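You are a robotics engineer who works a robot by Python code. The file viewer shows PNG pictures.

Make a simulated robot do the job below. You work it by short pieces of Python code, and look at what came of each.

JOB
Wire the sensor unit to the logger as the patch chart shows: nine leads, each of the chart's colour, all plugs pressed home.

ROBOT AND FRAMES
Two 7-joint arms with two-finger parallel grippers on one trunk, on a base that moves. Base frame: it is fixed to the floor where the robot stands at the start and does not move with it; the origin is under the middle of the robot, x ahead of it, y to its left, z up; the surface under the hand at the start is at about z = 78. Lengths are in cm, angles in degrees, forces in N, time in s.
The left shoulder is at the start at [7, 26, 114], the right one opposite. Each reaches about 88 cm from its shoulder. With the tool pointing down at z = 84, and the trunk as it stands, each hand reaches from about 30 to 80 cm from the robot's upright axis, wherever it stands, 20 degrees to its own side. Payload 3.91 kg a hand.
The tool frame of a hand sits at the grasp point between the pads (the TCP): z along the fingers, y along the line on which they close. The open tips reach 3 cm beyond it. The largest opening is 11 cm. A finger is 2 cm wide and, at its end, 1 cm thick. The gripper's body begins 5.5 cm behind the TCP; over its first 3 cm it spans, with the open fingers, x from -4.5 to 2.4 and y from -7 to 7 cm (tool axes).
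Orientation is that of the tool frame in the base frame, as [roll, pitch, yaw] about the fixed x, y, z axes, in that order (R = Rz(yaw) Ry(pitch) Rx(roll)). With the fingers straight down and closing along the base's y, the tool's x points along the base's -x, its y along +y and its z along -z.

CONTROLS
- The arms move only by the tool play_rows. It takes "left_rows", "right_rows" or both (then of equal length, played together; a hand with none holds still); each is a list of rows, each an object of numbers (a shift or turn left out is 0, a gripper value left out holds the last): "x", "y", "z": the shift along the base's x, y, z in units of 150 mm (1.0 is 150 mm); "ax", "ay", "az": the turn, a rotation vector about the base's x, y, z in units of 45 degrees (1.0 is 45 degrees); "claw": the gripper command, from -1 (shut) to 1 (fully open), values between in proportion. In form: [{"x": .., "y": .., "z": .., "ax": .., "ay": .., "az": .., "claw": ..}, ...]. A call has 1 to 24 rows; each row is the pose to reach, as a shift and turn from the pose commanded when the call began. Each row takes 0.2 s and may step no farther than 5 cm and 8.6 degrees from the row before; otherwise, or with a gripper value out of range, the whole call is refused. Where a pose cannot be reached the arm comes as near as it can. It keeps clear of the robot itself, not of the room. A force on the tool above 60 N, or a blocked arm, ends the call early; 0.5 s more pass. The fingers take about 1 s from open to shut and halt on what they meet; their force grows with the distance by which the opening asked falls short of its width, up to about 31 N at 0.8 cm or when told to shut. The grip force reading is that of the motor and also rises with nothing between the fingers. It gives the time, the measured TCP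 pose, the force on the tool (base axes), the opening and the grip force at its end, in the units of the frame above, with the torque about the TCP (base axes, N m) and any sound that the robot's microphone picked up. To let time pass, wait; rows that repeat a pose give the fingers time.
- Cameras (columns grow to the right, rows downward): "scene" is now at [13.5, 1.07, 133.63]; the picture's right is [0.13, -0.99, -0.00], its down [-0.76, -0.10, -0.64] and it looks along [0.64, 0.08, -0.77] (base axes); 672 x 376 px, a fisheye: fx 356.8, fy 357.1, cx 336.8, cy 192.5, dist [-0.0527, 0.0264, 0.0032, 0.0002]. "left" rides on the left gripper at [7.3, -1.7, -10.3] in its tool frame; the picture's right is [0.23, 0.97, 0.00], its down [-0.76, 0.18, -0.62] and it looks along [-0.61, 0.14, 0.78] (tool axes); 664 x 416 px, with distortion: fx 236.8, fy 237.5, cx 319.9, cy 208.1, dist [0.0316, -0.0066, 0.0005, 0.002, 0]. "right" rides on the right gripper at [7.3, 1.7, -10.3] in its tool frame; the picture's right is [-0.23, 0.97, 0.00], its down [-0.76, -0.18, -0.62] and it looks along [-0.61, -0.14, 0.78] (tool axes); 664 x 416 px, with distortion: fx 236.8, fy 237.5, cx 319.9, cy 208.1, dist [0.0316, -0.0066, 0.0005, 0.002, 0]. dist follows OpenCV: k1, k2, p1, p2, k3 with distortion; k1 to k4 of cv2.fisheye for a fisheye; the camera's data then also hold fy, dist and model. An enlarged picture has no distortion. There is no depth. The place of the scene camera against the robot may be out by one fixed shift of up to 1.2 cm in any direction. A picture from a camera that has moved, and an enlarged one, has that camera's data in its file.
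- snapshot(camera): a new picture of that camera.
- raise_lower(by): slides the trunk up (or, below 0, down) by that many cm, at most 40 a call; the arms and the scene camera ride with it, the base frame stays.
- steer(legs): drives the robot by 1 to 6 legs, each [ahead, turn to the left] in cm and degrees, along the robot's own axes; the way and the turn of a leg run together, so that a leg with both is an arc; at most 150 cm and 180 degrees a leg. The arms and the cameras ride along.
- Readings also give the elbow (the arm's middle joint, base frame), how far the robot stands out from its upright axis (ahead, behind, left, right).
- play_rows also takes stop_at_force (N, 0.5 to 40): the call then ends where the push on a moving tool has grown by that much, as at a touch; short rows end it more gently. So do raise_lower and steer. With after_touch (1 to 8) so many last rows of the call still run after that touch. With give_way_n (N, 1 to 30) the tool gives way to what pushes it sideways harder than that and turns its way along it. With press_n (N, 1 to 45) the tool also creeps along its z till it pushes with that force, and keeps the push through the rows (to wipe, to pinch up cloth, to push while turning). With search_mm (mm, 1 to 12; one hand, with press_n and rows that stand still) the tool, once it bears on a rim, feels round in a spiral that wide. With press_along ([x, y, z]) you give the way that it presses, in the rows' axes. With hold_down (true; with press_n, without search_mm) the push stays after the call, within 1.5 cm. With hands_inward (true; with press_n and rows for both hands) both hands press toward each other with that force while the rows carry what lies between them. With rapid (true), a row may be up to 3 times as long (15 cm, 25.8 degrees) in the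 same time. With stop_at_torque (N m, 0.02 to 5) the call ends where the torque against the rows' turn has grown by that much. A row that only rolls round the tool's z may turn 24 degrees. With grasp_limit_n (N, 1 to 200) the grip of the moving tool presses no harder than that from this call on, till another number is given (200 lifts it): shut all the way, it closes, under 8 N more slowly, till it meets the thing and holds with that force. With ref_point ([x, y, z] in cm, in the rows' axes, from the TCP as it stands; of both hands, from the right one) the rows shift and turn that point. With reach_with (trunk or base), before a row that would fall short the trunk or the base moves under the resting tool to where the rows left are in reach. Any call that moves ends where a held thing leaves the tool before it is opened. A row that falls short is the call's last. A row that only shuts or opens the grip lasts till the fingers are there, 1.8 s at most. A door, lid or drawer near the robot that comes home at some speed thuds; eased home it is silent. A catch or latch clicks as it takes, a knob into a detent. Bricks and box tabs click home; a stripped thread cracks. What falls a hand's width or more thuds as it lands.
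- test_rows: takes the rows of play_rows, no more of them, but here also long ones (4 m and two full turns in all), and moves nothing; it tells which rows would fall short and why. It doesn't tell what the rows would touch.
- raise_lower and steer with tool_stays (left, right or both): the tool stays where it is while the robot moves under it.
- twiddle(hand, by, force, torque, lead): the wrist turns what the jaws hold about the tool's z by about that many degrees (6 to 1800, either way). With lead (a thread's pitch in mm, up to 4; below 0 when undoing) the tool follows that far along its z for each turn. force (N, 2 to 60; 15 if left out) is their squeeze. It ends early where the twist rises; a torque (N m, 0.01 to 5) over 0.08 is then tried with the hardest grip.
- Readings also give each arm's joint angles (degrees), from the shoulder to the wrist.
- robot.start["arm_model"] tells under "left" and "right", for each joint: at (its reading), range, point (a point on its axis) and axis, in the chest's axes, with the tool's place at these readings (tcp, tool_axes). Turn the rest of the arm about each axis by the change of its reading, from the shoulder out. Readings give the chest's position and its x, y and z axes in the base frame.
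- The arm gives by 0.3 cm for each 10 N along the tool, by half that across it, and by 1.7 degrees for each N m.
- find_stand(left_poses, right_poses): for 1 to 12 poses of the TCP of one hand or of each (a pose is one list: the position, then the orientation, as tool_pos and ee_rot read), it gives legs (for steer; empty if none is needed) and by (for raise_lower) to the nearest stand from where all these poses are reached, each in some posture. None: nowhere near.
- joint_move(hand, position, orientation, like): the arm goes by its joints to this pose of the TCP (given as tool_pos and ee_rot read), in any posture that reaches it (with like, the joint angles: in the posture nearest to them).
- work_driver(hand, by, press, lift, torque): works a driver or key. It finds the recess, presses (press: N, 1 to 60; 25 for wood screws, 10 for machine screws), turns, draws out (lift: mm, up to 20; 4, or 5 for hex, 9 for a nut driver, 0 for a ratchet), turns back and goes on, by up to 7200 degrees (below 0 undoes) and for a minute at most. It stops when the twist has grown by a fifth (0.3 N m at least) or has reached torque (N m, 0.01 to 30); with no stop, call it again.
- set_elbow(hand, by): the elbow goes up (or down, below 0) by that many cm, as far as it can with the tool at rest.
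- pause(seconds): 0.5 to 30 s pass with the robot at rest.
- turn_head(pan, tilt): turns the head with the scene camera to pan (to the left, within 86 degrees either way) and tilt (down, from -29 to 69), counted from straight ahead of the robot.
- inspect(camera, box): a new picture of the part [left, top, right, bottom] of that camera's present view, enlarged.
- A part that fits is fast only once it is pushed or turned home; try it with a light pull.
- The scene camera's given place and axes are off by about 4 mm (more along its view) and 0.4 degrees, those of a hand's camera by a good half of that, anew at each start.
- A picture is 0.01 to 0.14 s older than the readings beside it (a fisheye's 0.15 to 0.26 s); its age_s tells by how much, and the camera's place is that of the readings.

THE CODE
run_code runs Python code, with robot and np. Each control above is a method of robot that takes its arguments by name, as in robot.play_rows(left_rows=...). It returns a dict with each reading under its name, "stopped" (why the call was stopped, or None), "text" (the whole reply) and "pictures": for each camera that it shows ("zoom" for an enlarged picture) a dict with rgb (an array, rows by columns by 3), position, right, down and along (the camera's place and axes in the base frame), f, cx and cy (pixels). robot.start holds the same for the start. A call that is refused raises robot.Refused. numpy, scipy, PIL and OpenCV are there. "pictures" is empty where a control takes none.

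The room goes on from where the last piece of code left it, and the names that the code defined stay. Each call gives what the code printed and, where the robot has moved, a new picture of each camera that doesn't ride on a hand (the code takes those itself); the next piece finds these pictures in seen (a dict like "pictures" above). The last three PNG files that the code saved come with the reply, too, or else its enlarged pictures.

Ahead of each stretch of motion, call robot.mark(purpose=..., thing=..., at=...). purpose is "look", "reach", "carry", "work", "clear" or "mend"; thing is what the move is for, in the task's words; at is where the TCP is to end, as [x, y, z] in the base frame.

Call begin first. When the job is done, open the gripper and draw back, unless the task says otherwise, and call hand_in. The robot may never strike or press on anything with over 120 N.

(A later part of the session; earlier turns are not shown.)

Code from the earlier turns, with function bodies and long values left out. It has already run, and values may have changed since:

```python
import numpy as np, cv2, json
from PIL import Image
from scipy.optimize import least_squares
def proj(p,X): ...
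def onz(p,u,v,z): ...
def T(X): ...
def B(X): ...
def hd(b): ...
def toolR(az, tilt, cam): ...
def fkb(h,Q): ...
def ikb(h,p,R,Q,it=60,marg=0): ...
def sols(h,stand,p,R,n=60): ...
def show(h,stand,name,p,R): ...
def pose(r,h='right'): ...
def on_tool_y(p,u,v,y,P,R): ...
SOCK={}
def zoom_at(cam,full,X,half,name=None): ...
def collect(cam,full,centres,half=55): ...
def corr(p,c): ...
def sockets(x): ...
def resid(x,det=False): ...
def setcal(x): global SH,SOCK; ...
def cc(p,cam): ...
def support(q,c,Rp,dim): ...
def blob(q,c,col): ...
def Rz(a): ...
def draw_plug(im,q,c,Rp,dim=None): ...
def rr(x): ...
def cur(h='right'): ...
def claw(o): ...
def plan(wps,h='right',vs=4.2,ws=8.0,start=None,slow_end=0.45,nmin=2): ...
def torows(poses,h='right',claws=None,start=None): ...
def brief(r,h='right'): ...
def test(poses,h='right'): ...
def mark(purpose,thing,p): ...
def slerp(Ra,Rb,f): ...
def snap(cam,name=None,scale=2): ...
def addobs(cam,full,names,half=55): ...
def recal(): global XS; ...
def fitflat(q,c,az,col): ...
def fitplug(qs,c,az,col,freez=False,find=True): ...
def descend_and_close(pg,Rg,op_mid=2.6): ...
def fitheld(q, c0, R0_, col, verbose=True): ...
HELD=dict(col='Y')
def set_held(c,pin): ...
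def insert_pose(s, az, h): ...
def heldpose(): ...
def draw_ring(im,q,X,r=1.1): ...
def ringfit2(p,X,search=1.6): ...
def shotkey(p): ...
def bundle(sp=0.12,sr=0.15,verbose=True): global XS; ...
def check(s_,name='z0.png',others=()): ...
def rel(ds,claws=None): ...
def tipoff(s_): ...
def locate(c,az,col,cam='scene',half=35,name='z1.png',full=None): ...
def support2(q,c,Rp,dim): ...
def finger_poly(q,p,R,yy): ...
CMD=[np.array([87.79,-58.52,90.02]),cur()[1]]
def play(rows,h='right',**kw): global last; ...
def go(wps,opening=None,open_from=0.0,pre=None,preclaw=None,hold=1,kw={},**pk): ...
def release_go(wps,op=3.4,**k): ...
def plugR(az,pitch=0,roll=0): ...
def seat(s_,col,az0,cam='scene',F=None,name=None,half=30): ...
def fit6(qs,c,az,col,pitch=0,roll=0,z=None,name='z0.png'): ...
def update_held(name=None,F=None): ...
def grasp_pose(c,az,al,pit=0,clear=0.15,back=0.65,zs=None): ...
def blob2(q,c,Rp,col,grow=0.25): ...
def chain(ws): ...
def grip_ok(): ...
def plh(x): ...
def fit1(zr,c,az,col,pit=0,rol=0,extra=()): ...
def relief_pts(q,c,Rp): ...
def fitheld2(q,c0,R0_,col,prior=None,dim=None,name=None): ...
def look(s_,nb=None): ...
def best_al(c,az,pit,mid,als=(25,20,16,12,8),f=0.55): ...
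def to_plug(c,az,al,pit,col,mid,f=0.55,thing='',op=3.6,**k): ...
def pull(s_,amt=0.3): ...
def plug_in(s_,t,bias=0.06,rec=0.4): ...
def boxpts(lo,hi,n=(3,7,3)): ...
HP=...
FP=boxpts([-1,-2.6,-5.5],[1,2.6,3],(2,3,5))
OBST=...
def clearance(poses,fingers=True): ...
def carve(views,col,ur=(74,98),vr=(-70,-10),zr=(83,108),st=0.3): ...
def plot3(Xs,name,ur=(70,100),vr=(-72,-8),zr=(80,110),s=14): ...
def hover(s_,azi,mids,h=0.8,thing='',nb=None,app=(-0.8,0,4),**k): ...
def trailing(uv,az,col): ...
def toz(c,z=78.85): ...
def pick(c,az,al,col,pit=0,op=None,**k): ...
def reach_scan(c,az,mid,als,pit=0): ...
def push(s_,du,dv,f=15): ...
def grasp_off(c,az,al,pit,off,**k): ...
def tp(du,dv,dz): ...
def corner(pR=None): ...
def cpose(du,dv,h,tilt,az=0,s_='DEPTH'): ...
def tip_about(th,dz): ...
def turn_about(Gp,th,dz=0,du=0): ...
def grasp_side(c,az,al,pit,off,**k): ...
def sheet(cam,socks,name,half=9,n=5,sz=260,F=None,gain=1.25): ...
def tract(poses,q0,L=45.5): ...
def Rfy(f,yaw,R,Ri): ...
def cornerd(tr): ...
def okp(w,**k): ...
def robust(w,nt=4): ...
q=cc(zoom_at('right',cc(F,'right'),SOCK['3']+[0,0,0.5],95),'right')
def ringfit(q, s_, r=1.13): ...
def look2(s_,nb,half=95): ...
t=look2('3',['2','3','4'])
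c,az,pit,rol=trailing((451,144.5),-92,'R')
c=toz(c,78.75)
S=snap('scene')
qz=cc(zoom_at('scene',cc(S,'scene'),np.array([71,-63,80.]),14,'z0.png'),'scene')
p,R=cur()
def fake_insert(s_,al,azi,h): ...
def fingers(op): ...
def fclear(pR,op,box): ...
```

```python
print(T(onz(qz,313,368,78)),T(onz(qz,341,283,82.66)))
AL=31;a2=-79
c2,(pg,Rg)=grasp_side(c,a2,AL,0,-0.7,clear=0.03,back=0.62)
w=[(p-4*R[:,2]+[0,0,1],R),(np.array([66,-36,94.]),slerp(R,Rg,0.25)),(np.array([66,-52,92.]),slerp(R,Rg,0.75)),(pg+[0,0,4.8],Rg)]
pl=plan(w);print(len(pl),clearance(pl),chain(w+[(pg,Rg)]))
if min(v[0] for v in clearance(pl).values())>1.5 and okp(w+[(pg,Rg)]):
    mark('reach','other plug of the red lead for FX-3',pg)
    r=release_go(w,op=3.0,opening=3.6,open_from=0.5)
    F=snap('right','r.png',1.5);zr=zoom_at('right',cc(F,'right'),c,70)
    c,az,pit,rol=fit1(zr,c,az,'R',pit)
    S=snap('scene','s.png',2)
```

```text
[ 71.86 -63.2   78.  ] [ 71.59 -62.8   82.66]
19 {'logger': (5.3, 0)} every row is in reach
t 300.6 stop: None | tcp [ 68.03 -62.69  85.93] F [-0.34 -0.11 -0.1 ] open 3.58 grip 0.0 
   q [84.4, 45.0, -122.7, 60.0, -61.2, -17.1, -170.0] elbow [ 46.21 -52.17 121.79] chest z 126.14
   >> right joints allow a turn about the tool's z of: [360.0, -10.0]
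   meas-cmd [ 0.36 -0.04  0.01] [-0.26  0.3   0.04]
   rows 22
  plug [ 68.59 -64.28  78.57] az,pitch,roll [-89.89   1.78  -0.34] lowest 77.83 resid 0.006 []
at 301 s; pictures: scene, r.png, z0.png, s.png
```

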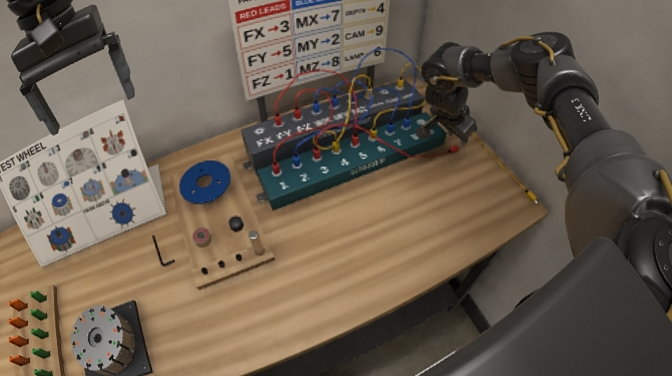

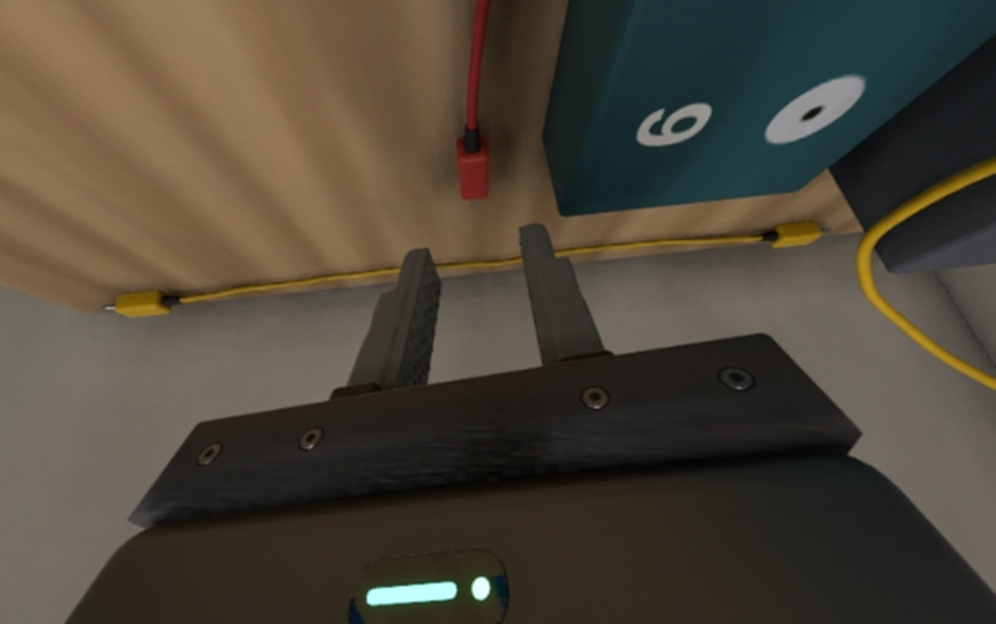

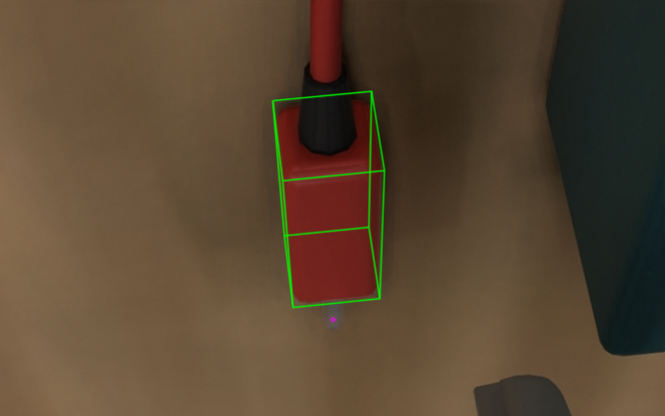

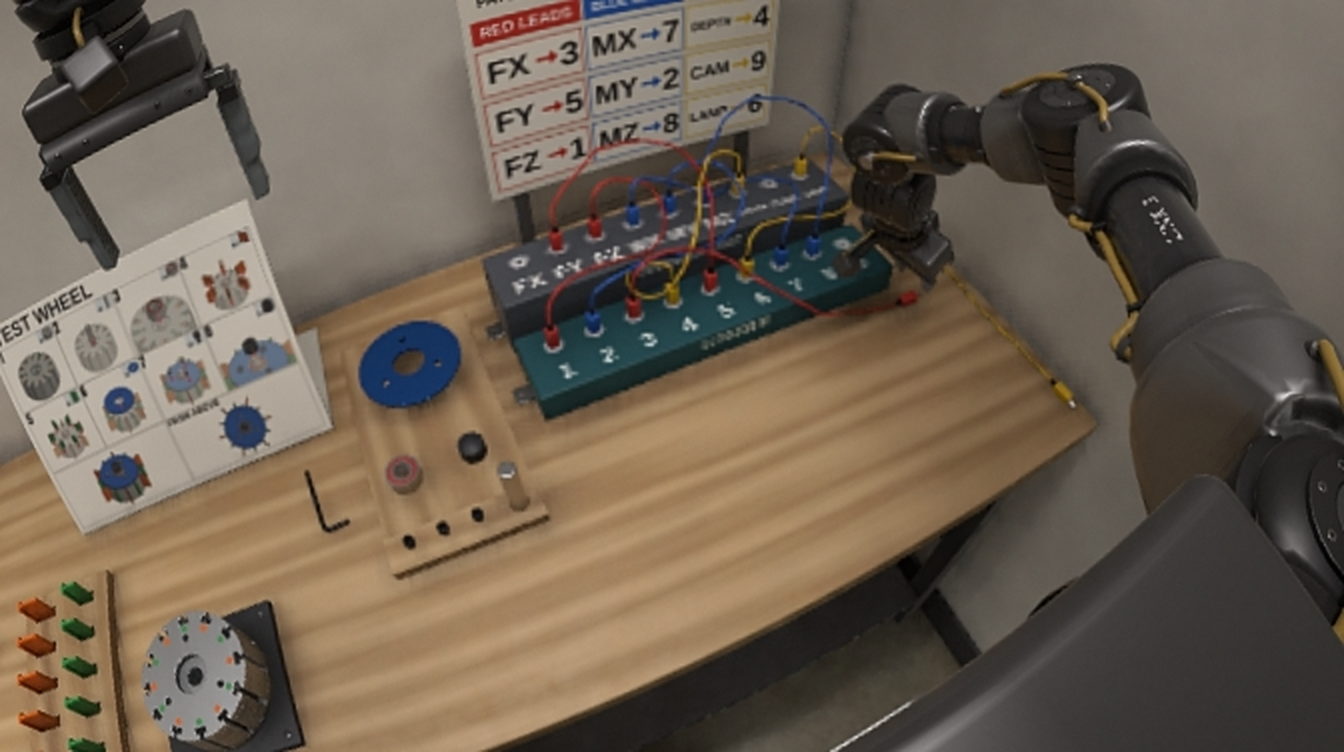

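```python
print(T(onz(cc(F,'right'),543/1.5,137/1.5,78)),T(onz(cc(F,'right'),562/1.5,214/1.5,82.66)))
c=np.array([68.59,-64.15,78.7]);a2=-83
c2,(pg,Rg)=grasp_side(c,a2,AL,0,-0.62,clear=0.05,back=0.62);print(fclear((pg,Rg),3.6,'logger'))
pick(c2,a2,AL,'R',0,clear=0.05,back=0.62)
update_held('z0.png',snap('right'))
```

```text
[ 71.87 -63.32  78.  ] [ 71.7  -62.64  82.66]
0.5332186049640768
t 302.6 stop: None | tcp [ 67.65 -62.68  81.39] F [ 0.85 -1.06  0.1 ] open 1.3 grip 31.5 
   q [77.4, 40.6, -122.2, 50.6, -57.7, -14.4, -167.8] elbow [ 47.07 -49.84 118.12] chest z 126.14
   >> right joints allow a turn about the tool's z of: [360.0, -10.0]
   meas-cmd [ 0.13 -0.1   0.26] [-0.36  0.02 -0.42]
   off the aim [-0.12 -0.07  0.25]
  held centre [0.05 0.   3.11] pin [-0.86  0.    0.52] phi 58.8
  in hand: centre [0.05 0.27 2.93] shift [-0.12  0.22 -0.03  0.71 -0.05 -0.01] resid 0.006 n 26 relief 19
  phi 58.1 finger corner behind face 0.48
at 303 s; pictures: scene, pick.png, z0.png
```

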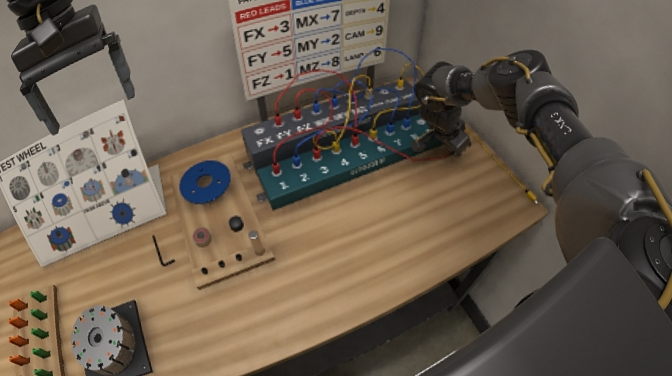

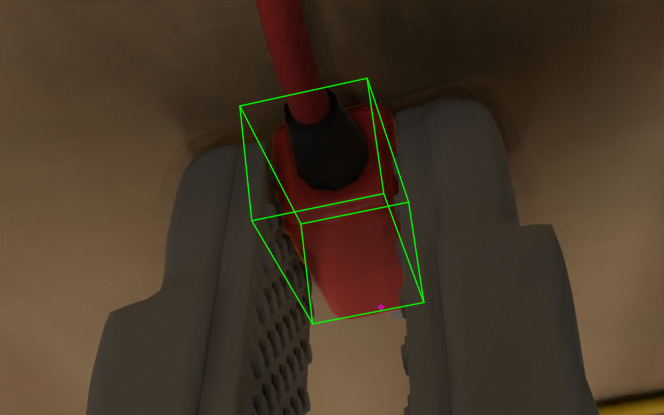

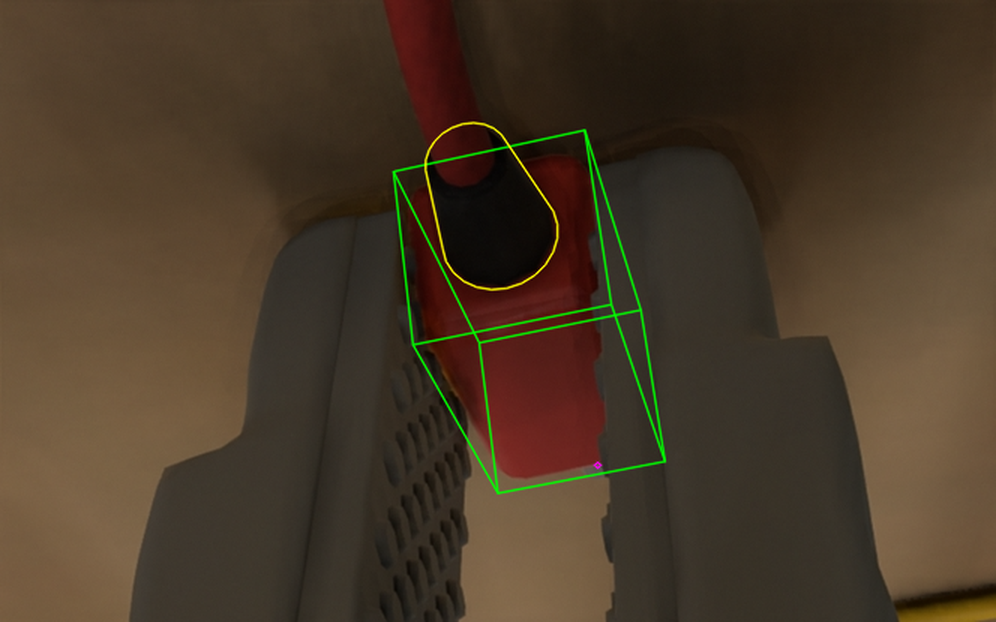

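```python
HELD['c'][1]=0.03
p,R=cur();pi_,Ri=insert_pose('FX',0,0.8)
w=[(p+[-0.6,0.6,4.5],R),(np.array([63,-50,93.]),slerp(R,Ri,0.3)),(np.array([63,-30,97.]),slerp(R,Ri,0.8)),(pi_+[-13,0,6.5],Ri),(pi_+[-3.5,0,4.5],Ri),(pi_,Ri)]
pl=plan(w);print(len(pl),clearance(pl),okp(w),robust(w[:4]))
if min(v[0] for v in clearance(pl).values())>1.5:
    mark('carry','red plug to sensor socket FX',insert_pose('FX',0,-1.4)[0])
    r=go(w,vs=4.2,ws=7.6)
    F=snap('right','r.png',1.5);t=look2('FX',['FX','FY'])
```

```text
23 {'logger': (4.4, 0), 'sensor': (4.9, 22)} True True
t 305.7 stop: None | tcp [ 63.07 -35.67  96.45] F [ 0.5  -0.45 -0.5 ] open 1.3 grip 30.5 
   q [85.4, 60.3, -101.0, 123.1, -56.3, -39.5, -71.4] elbow [ 39.54 -58.57 123.65] chest z 126.17
   >> right joints allow a turn about the tool's z of: [240.0, -100.0]
   meas-cmd [ 0.07 -0.03  0.26] [0.11 0.2  0.06]
t 308.5 stop: None | tcp [ 87.58 -17.59  91.59] F [-0.04  0.63  0.2 ] open 1.3 grip 31.1 
   q [80.9, 18.3, -115.8, 69.8, -18.1, -42.0, -52.4] elbow [ 53.9  -36.16 118.78] chest z 126.11
   >> right joints allow a turn about the tool's z of: [290.0, -150.0]
   meas-cmd [ 0.03  0.03 -0.18] [0.11 0.39 0.42]
   rows 25
  in hand: centre [-0.09  0.05  2.86] shift [-0.14  0.02 -0.07 -0.41 -0.03 -0.02] resid 0.007 n 24 relief 19
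  phi 58.5 finger corner behind face 0.55
[('FX', (array([-0.03,  0.02,  0.  ]), 19)), ('FY', (array([-0.02,  0.03,  0.  ]), 46))]
  TIP - SOCKET [-0.14  0.02  0.53] lag [ 0.03  0.03 -0.18]
at 309 s; pictures: scene, r.png, z2.png
```

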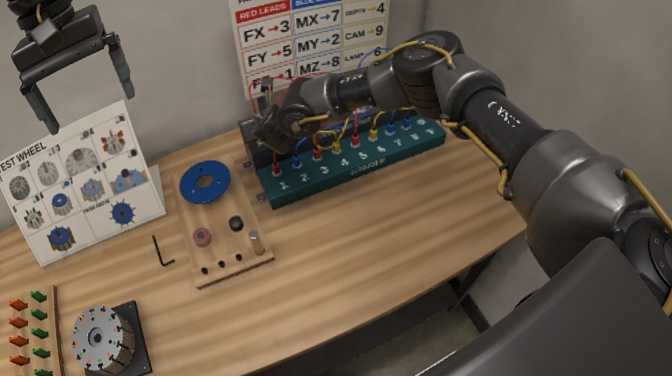

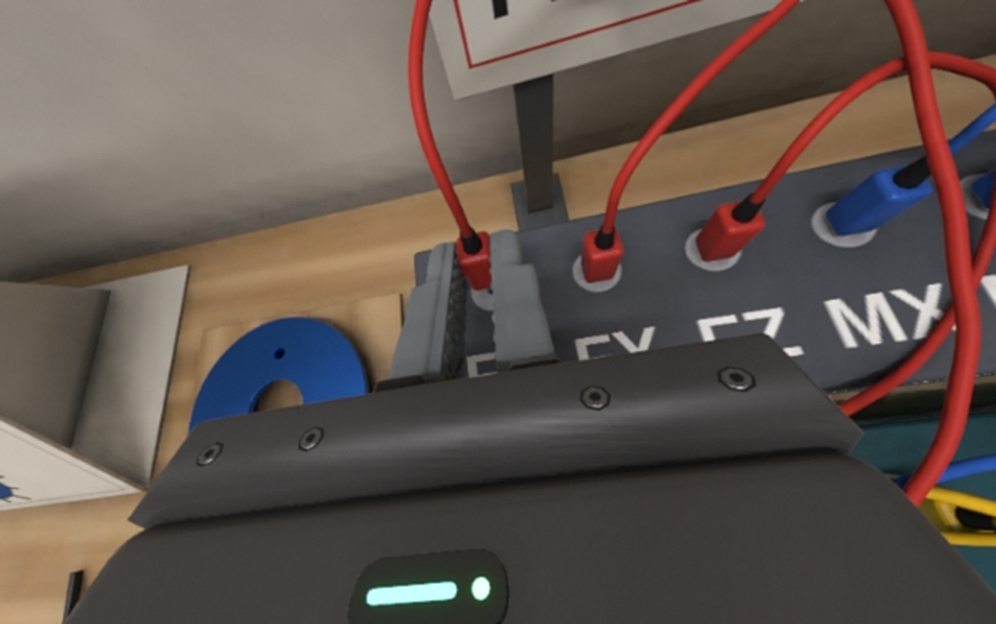

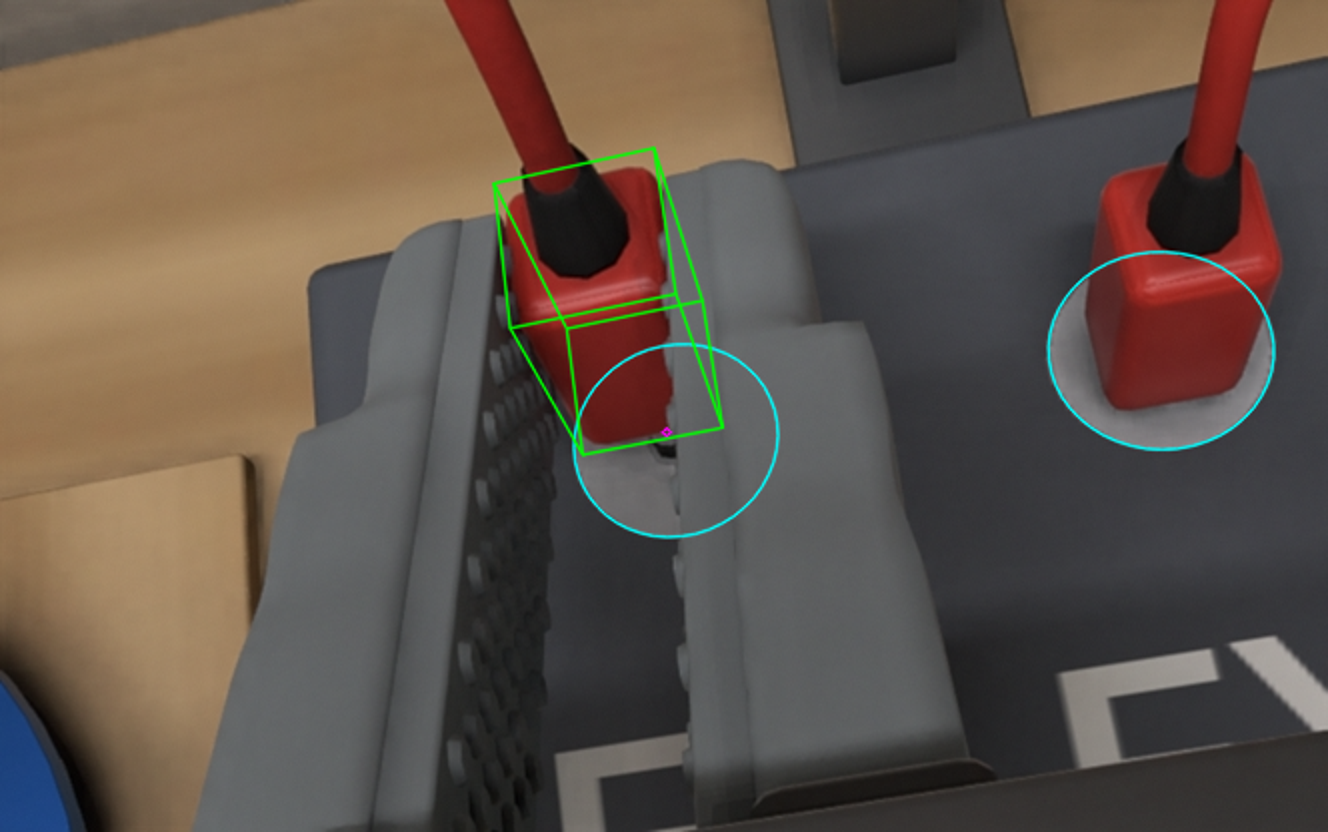

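```python
print(plug_in('FX',t,bias=0.03,rec=0))
F=snap('right','r.png',1.5);S=snap('scene');qs=zoom_at('scene',cc(S,'scene'),np.array([82,-22,96.]),60,'z1.png');Lf=snap('left','l.png',1.5)
```

```text
t 311.4 stop: stopped in row 12 (right hand): the force on the tool changed by as much as was asked; the commanded pose now lies on the row's line, as far along as the tool got | tcp [ 87.62 -17.63  89.77] F [-2.03 -0.59  2.8 ] open 1.3 grip 30.7 
   q [78.8, 17.2, -117.0, 66.7, -14.5, -41.6, -53.6] elbow [ 53.77 -35.67 117.81] chest z 126.07
   >> right joints allow a turn about the tool's z of: [280.0, -150.0]
   >> heard: snap
   >> stopped in row 12 (right hand): the force on the tool changed by as much as was asked; the commanded pose now lies on the row's line, as far along as the tool got
  tip-socket [-0.05  0.01 -1.26]
t 312.2 stop: None | tcp [ 87.68 -17.6   89.81] F [-2.32 -1.65 -0.8 ] open 1.3 grip 31.0 
   q [79.0, 17.2, -116.4, 66.9, -16.2, -41.5, -53.3] elbow [ 53.89 -35.43 117.75] chest z 126.12
   >> right joints allow a turn about the tool's z of: [280.0, -150.0]
   meas-cmd [-0.04  0.03 -0.13] [ 0.    0.49 -0.05]
  pull 0.8 N, plug rose 0.00
True
at 312 s; pictures: scene, r.png, z1.png, l.png
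```

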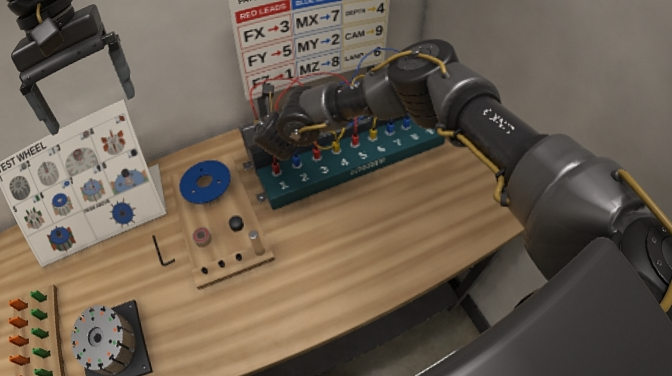

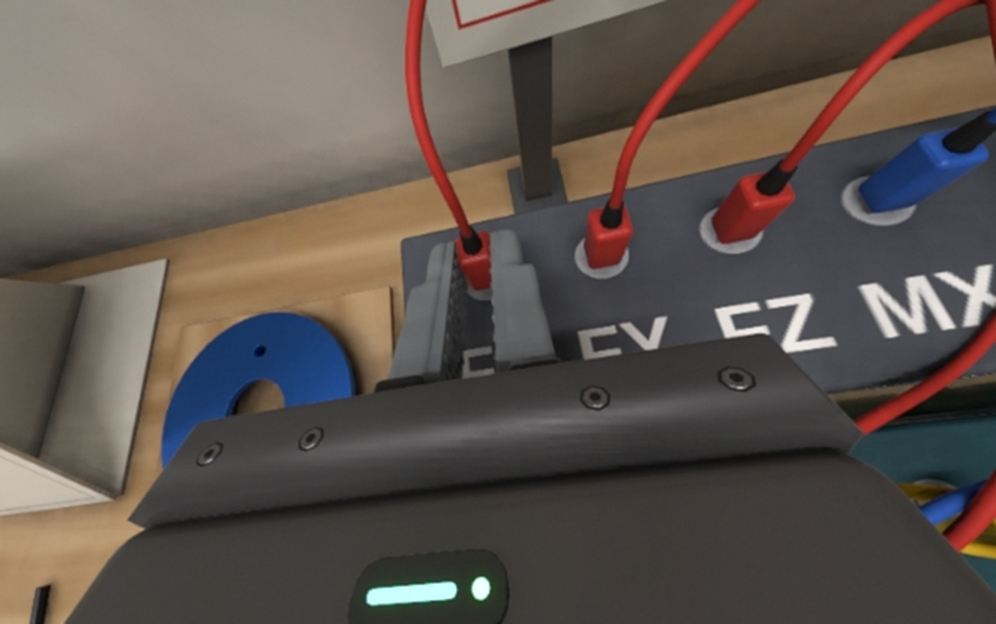

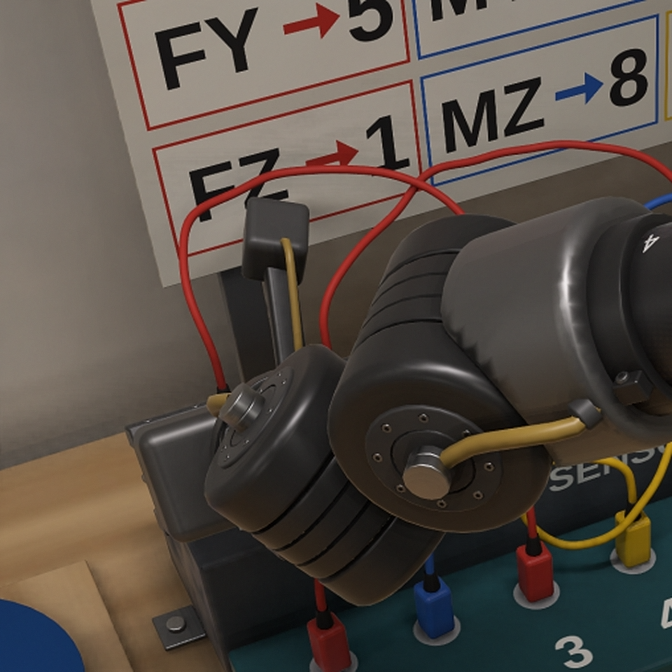

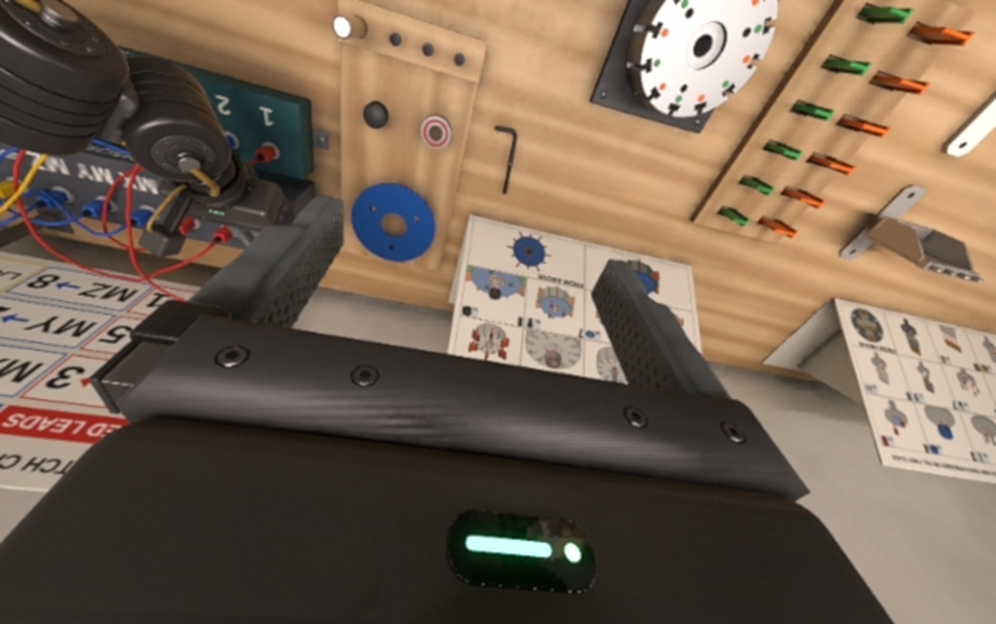

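```python
print(np.unique(np.round(HP,1),axis=0)[::12].tolist())
cy=np.array([45.56,-74.0,78.7])
HP0=HP.copy()
def wallgap(pR,op):
    H=HP0.copy();H[:,1]=np.clip(H[:,1],-6,6)
    return ((pR[0]+H@pR[1].T)[:,1].min()+77.7,(pR[0]+fingers(op)@pR[1].T)[:,1].min()+77.7)
p,R=cur()
for al in (22,25,28):
  for a2 in (184,188,192):
    for op in (8.6,9.6):
        off=op/2-0.7-0.45-1.0*abs(np.sin(np.radians(a2-181)))
        c2,(pg,Rg)=grasp_side(cy,a2,al,0,-off,clear=0.1,back=0.75)
        w=[(p+[-2.5,0,2.3],R),(p+[-8,0,5.5],R),(p+[-16,-3,8],slerp(R,Rg,0.1)),(np.array([56,-48,96.]),slerp(R,Rg,0.6)),(pg+[0,1.5,4.5],Rg),(pg,Rg)]
        print(al,a2,op,np.round(pg,1),np.round(wallgap((pg,Rg),op),1),okp(w))
```

```text
[[-5.0, 0.0, -23.0], [-4.6, -0.7, -8.2], [-4.6, 2.0, -8.2], [-3.6, -2.0, -10.5], [-3.6, 0.7, -10.5], [-2.5, -7.0, -5.5], [-2.5, -3.5, -7.2], [-2.5, -0.7, -10.5], [-2.5, 1.3, -10.5], [-2.5, 3.5, -7.2], [-2.5, 7.0, -8.8], [-0.8, -3.5, -8.8], [-0.8, 1.8, -8.8], [-0.8, 7.0, -8.8], [0.0, 5.0, -12.0], [0.8, -3.5, -5.5], [0.8, 1.8, -5.5], [0.8, 7.0, -5.5], [2.5, -4.3, -15.0], [2.5, 0.0, -7.2], [2.5, 4.3, -18.0], [4.3, -2.5, -21.0], [5.0, 0.0, -15.0], [8.2, 0.0, -11.5], [10.0, 1.8, -11.5]]
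22 184 8.6 [ 46.7 -70.8  81.3] [0.9 1.1] True
22 184 9.6 [ 46.7 -70.3  81.3] [1.4 1.1] True
22 188 8.6 [ 46.5 -70.8  81.3] [0.9 1. ] True
22 188 9.6 [ 46.5 -70.3  81.3] [1.4 1. ] True
22 192 8.6 [ 46.3 -70.8  81.3] [1. 1.] True
22 192 9.6 [ 46.2 -70.3  81.3] [1.5 1. ] True
25 184 8.6 [ 46.9 -70.8  81.2] [0.9 1.1] True
25 184 9.6 [ 46.8 -70.3  81.2] [1.4 1.1] True
25 188 8.6 [ 46.6 -70.8  81.2] [1. 1.] True
25 188 9.6 [ 46.6 -70.3  81.2] [1.5 1. ] True
25 192 8.6 [ 46.4 -70.8  81.2] [1.1 1. ] True
25 192 9.6 [ 46.3 -70.3  81.2] [1.5 1. ] True
28 184 8.6 [ 47.  -70.8  81.2] [0.9 1.1] True
28 184 9.6 [ 46.9 -70.3  81.2] [1.4 1.1] True
28 188 8.6 [ 46.8 -70.8  81.2] [1. 1.] True
28 188 9.6 [ 46.7 -70.3  81.2] [1.5 1. ] True
28 192 8.6 [ 46.6 -70.8  81.2] [1.1 1. ] True
28 192 9.6 [ 46.4 -70.3  81.2] [1.6 1. ] True
at 312 s; pictures: scene
```

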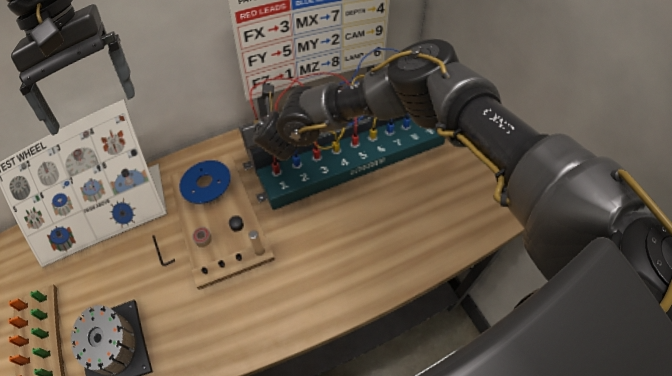

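```python
AL=26;a2=186;OP=9.2;off=OP/2-0.7-0.45-0.09
c2,(pg,Rg)=grasp_side(cy,a2,AL,0,-off,clear=0.1,back=0.75)
w=[(p+[-2.5,0,2.2],R),(p+[-8,0,5.0],R),(p+[-16,-3,7.5],slerp(R,Rg,0.1)),(np.array([56,-47,95.]),slerp(R,Rg,0.6)),(pg+[0,2.0,4.3],Rg)]
pl=plan(w);print(len(pl),clearance(pl),min(min(wallgap(x,OP)) for x in pl))
mark('reach','plug of the yellow lead for CAM-9',pg)
r=release_go(w,op=3.0,opening=OP,open_from=0.5)
F=snap('right','r.png',1.5);zr=zoom_at('right',cc(F,'right'),cy,70)
c,az,pit,rol=fit1(zr,cy,181,'Y',0)
S=snap('scene','s.png',2)
```

```text
20 {'sensor': (5.4, 0), 'wall': (2.3, 19)} 3.0507282380805947
t 317.4 stop: None | tcp [ 46.7  -68.44  85.45] F [-0.74 -0.42 -0.7 ] open 9.22 grip 0.1 
   q [82.7, 57.1, -129.0, 51.5, -77.6, 20.0, -101.4] elbow [ 39.98 -57.93 121.58] chest z 126.43
   >> right joints allow a turn about the tool's z of: [270.0, -70.0]
   meas-cmd [-0.06  0.05 -0.08] [ 0.27  0.03 -0.38]
   rows 23
  plug [ 45.32 -74.15  78.67] az,pitch,roll [180.92   2.47   1.22] lowest 77.91 resid 0.009 []
at 317 s; pictures: scene, r.png, z0.png, s.png
```

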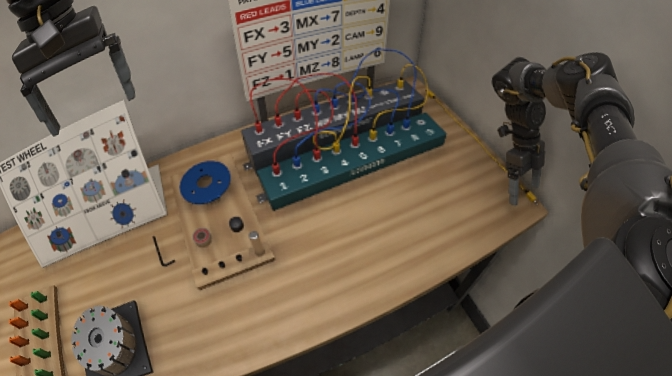

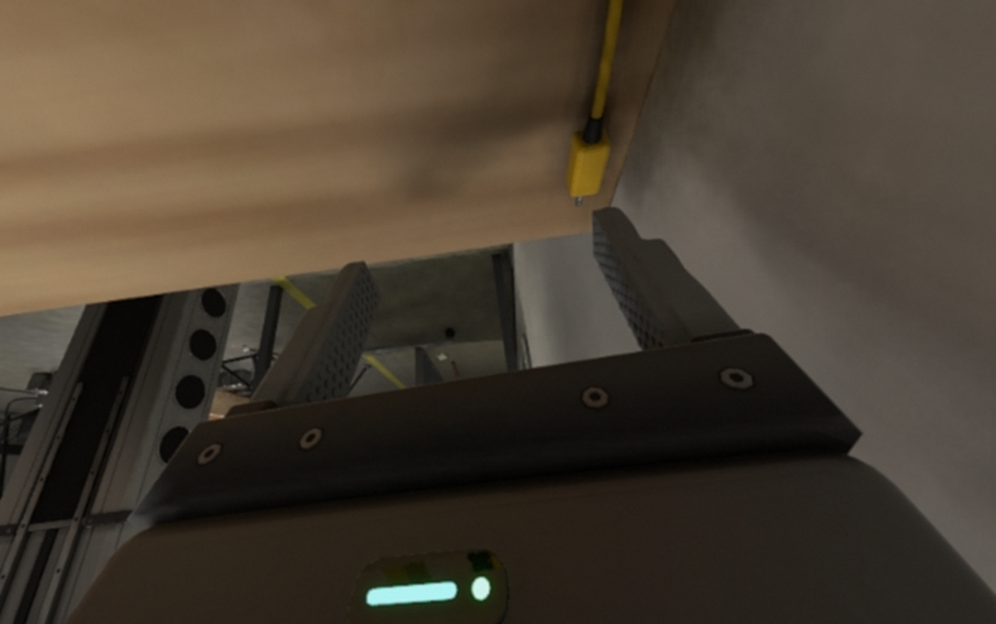

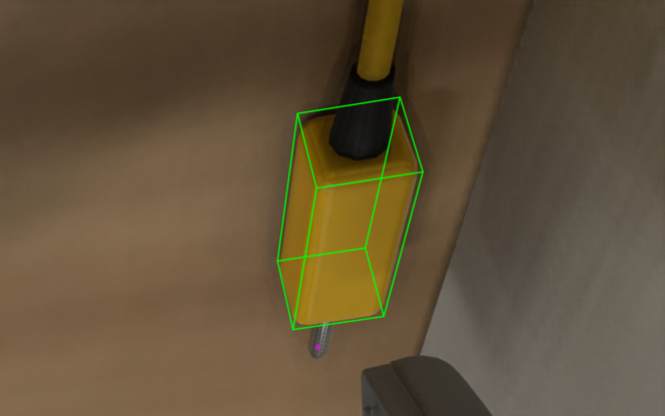

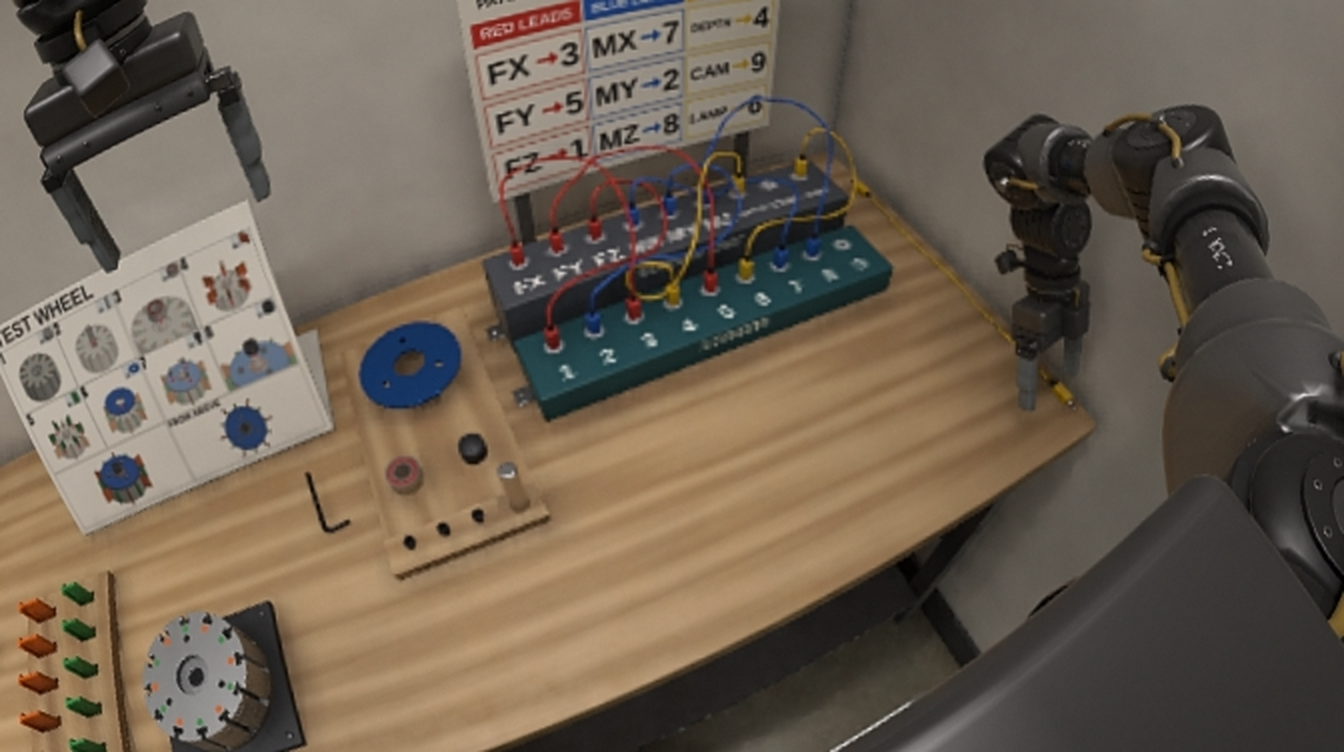

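```python
cy=np.array([45.42,-74.1,78.7])
c2,(pg,Rg)=grasp_side(cy,a2,AL,0,-off,clear=0.12,back=0.75);print(pg,wallgap((pg,Rg),OP))
p0=CMD[0].copy()
ps=[(np.r_[pg[:2]+(p0-pg)[:2]*a_,pg[2]+(p0[2]-pg[2])*b_],Rg) for a_,b_ in ((0.7,0.9),(0.35,0.75),(0.08,0.55),(0,0.35),(0,0.15),(0,0.03),(0,0))]
r=play(torows(ps,start=CMD),stop_at_force=5)
F=snap('right');zr=zoom_at('right',cc(F,'right'),cy,90,'z1.png')
if not r['stopped']:
    X=cur()[0]+fingers(OP)@cur()[1].T;print('far fingertip',X[16:18],X[24:26],X[:2])
    print(fit1(zr,cy,181,'Y',0))
```

```text
[ 46.62 -70.59  81.25] (np.float64(1.155083584098449), np.float64(0.9507282380806004))
t 320.0 stop: None | tcp [ 46.84 -70.74  81.28] F [ 1.11 -0.51 -0.2 ] open 9.22 grip 0.1 
   q [73.1, 49.7, -135.3, 34.7, -70.4, 32.1, -106.2] elbow [ 42.15 -54.39 116.76] chest z 126.42
   >> right joints allow a turn about the tool's z of: [290.0, -70.0]
   meas-cmd [ 0.22 -0.15  0.03] [0.17 0.12 0.06]
far fingertip [[ 45.23 -76.54  79.01]
 [ 45.67 -76.49  79.91]] [[ 47.01 -76.35  78.13]
 [ 47.45 -76.3   79.03]] [[ 44.04 -65.4   79.04]
 [ 44.48 -65.36  79.94]]
  plug [ 45.44 -74.13  78.74] az,pitch,roll [180.78   3.01   1.43] lowest 77.97 resid 0.009 []
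(array([ 45.44, -74.13,  78.74]), np.float64(180.78378105890246), np.float64(3.0112722174048785), np.float64(1.4261079354632873))
at 320 s; pictures: scene, z1.png, z0.png
```

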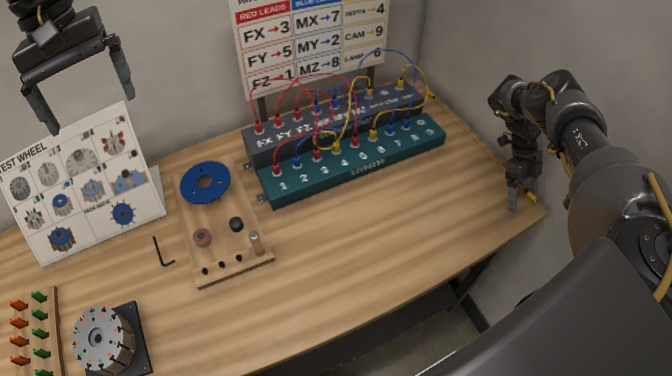

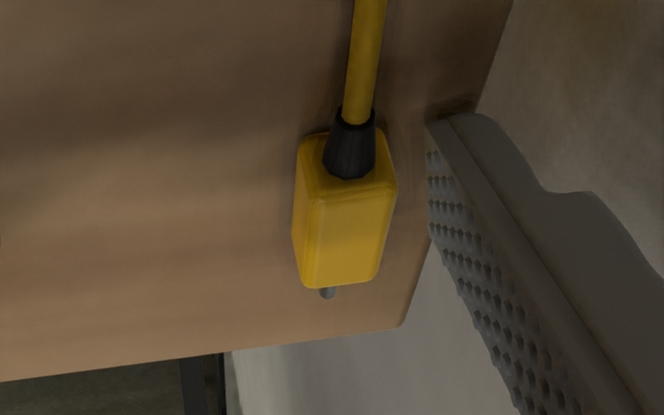

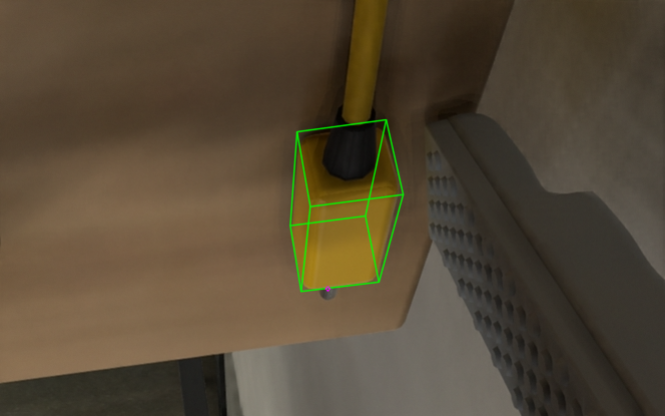

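```python
r=play(rel([(0,0,0)]*4+[(0,0,0)],[claw(7.6),claw(5.9),claw(4.1),claw(2.3),None]))
F=snap('right');pc,Rc=cur();cg=pc+Rc@np.array([-0.3,0,2.9]);cg[2]=78.7;cg[1]-=0.45
zr=zoom_at('right',cc(F,'right'),cg,65,'z1.png')
c,az,pit,rol=fit1(zr,cg,184,'Y',0);print(grasp_pose(c,a2,AL,0,clear=0.03,back=0.62)[0]-pc)
```

```text
t 322.0 stop: None | tcp [ 46.87 -70.66  81.25] F [0.66 0.13 0.9 ] open 2.37 grip 0.0 
   q [72.9, 49.4, -135.5, 34.1, -70.5, 32.8, -106.1] elbow [ 42.2  -54.64 116.48] chest z 126.42
   >> right joints allow a turn about the tool's z of: [290.0, -70.0]
   meas-cmd [ 0.24 -0.06 -0.  ] [ 0.17  0.12 -0.34]
  plug [ 45.77 -70.76  78.85] az,pitch,roll [168.96   2.89   0.42] lowest 78.09 resid 0.011 []
[ 0.33  0.05 -0.09]
at 322 s; pictures: scene, z1.png, z0.png
```

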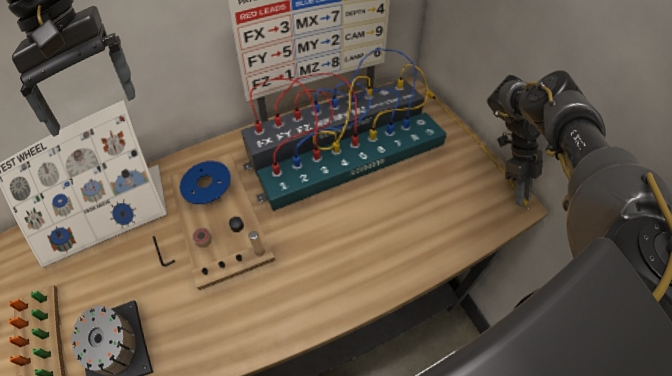

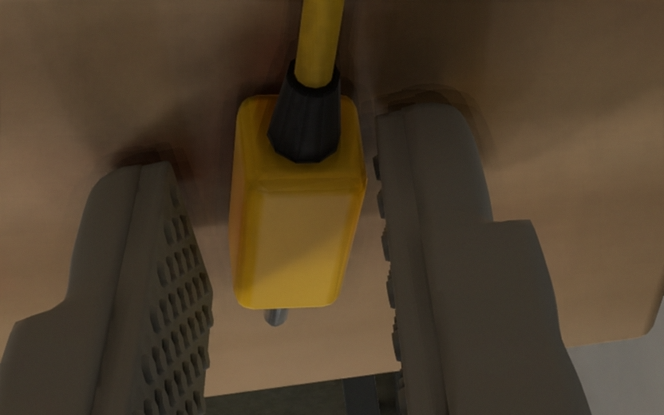

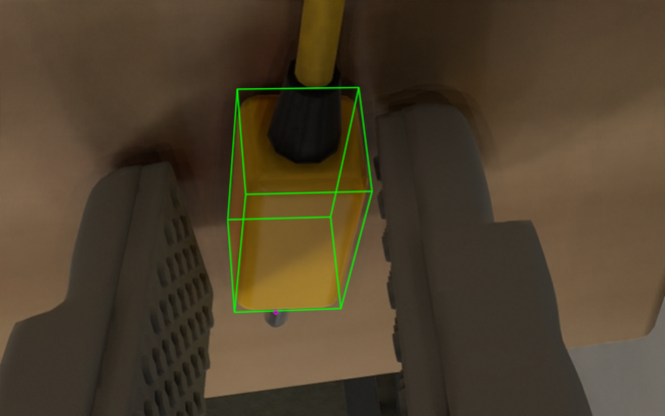

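```python
r=play(rel([(0.12,0.05,-0.06),(0.12,0.05,-0.06)],[None,-1]))
HELD['col']='Y';set_held(np.array([45.62,-70.7,78.7]),plugR(a2,0)[:,0]);HELD['c']+=[0.12,0.0,-0.15]
update_held('z0.png',snap('right'))
p,R=cur();pi_,Ri=insert_pose('9',0,0.8)
S=snap('scene');qs=zoom_at('scene',cc(S,'scene'),np.array([84,-60,86.]),45,'z1.png')
for mids in ([[39.5,-69,87.5,0.19,-6],[30,-66,92,0.43,-12],[40,-50,92,0.42,-8],[50,-33,92,0.5,0],[62,-45,91,0.85,0]],
             [[41,-67,86.5,0.15,-4],[36,-58,89,0.35,-8],[44,-42,90,0.42,-4],[51,-30,91,0.5,0],[63,-46,91,0.85,0]],
             [[42,-66,86,0.15,-4],[39,-55,89,0.3,-8],[44,-40,90,0.4,-4],[50,-26,92,0.5,0],[63,-45,91,0.85,0]]):
    w=[(p+[-0.6,0.6,2],R)]+[(np.array(m[:3],float),Rfy(m[3],m[4],R,Ri)) for m in mids]+[(pi_+[-5,0,2.5],Ri),(pi_,Ri)]
    pl=plan(w);tr=tract([(p,R)]+pl,(92.5,-74));print(len(pl),okp(w),robust(w),cornerd(tr),clearance(pl));print(np.round(tr[::2].T))
```

```text
t 322.7 stop: None | tcp [ 46.94 -70.65  81.32] F [-0.25 -0.55  0.4 ] open 1.27 grip 30.7 
   q [72.7, 48.9, -136.0, 33.4, -70.4, 33.5, -106.2] elbow [ 42.68 -54.13 116.24] chest z 126.42
   >> right joints allow a turn about the tool's z of: [290.0, -70.0]
   meas-cmd [ 0.19 -0.11  0.13] [ 0.17  0.12 -0.34]
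  held centre [-0.03  0.    2.93] pin [-0.9   0.    0.44] phi 63.9
  in hand: centre [-0.06 -0.02  2.7 ] shift [-0.15 -0.02 -0.08  0.13 -0.03  0.02] resid 0.010 n 25 relief 19
  phi 63.8 finger corner behind face 0.42
27 True False 5.730548569181741 {'logger': (4.5, 26), 'wall': (0.7, 0)}
[[  90.   84.   76.   70.   70.   70.   70.   67.   66.   66.   66.   66.   66.   66.]
 [ -74.  -73.  -72.  -72.  -72.  -72.  -71.  -67.  -66.  -66.  -66.  -66.  -66.  -66.]
 [  -6.   -6.   -6.  -11.  -24.  -37.  -50.  -62.  -73.  -79.  -89. -103. -140. -152.]]
25 True True 2.265995587392686 {'logger': (4.5, 24), 'wall': (0.7, 0)}
[[  90.   84.   78.   75.   74.   72.   69.   69.   69.   69.   69.   69.   69.]
 [ -74.  -73.  -72.  -71.  -70.  -68.  -64.  -63.  -63.  -63.  -63.  -63.  -63.]
 [  -6.   -9.  -16.  -27.  -39.  -51.  -62.  -71.  -74.  -80.  -91. -143. -159.]]
25 True True 1.315642835108163 {'logger': (4.5, 24), 'wall': (0.7, 0)}
[[  90.   84.   79.   76.   74.   71.   67.   67.   67.   67.   67.   67.   67.]
 [ -74.  -73.  -72.  -70.  -68.  -64.  -59.  -59.  -59.  -59.  -59.  -59.  -59.]
 [  -6.  -11.  -20.  -32.  -44.  -55.  -65.  -72.  -76.  -85. -108.  175.  177.]]
at 323 s; pictures: scene, z0.png, z1.png
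```

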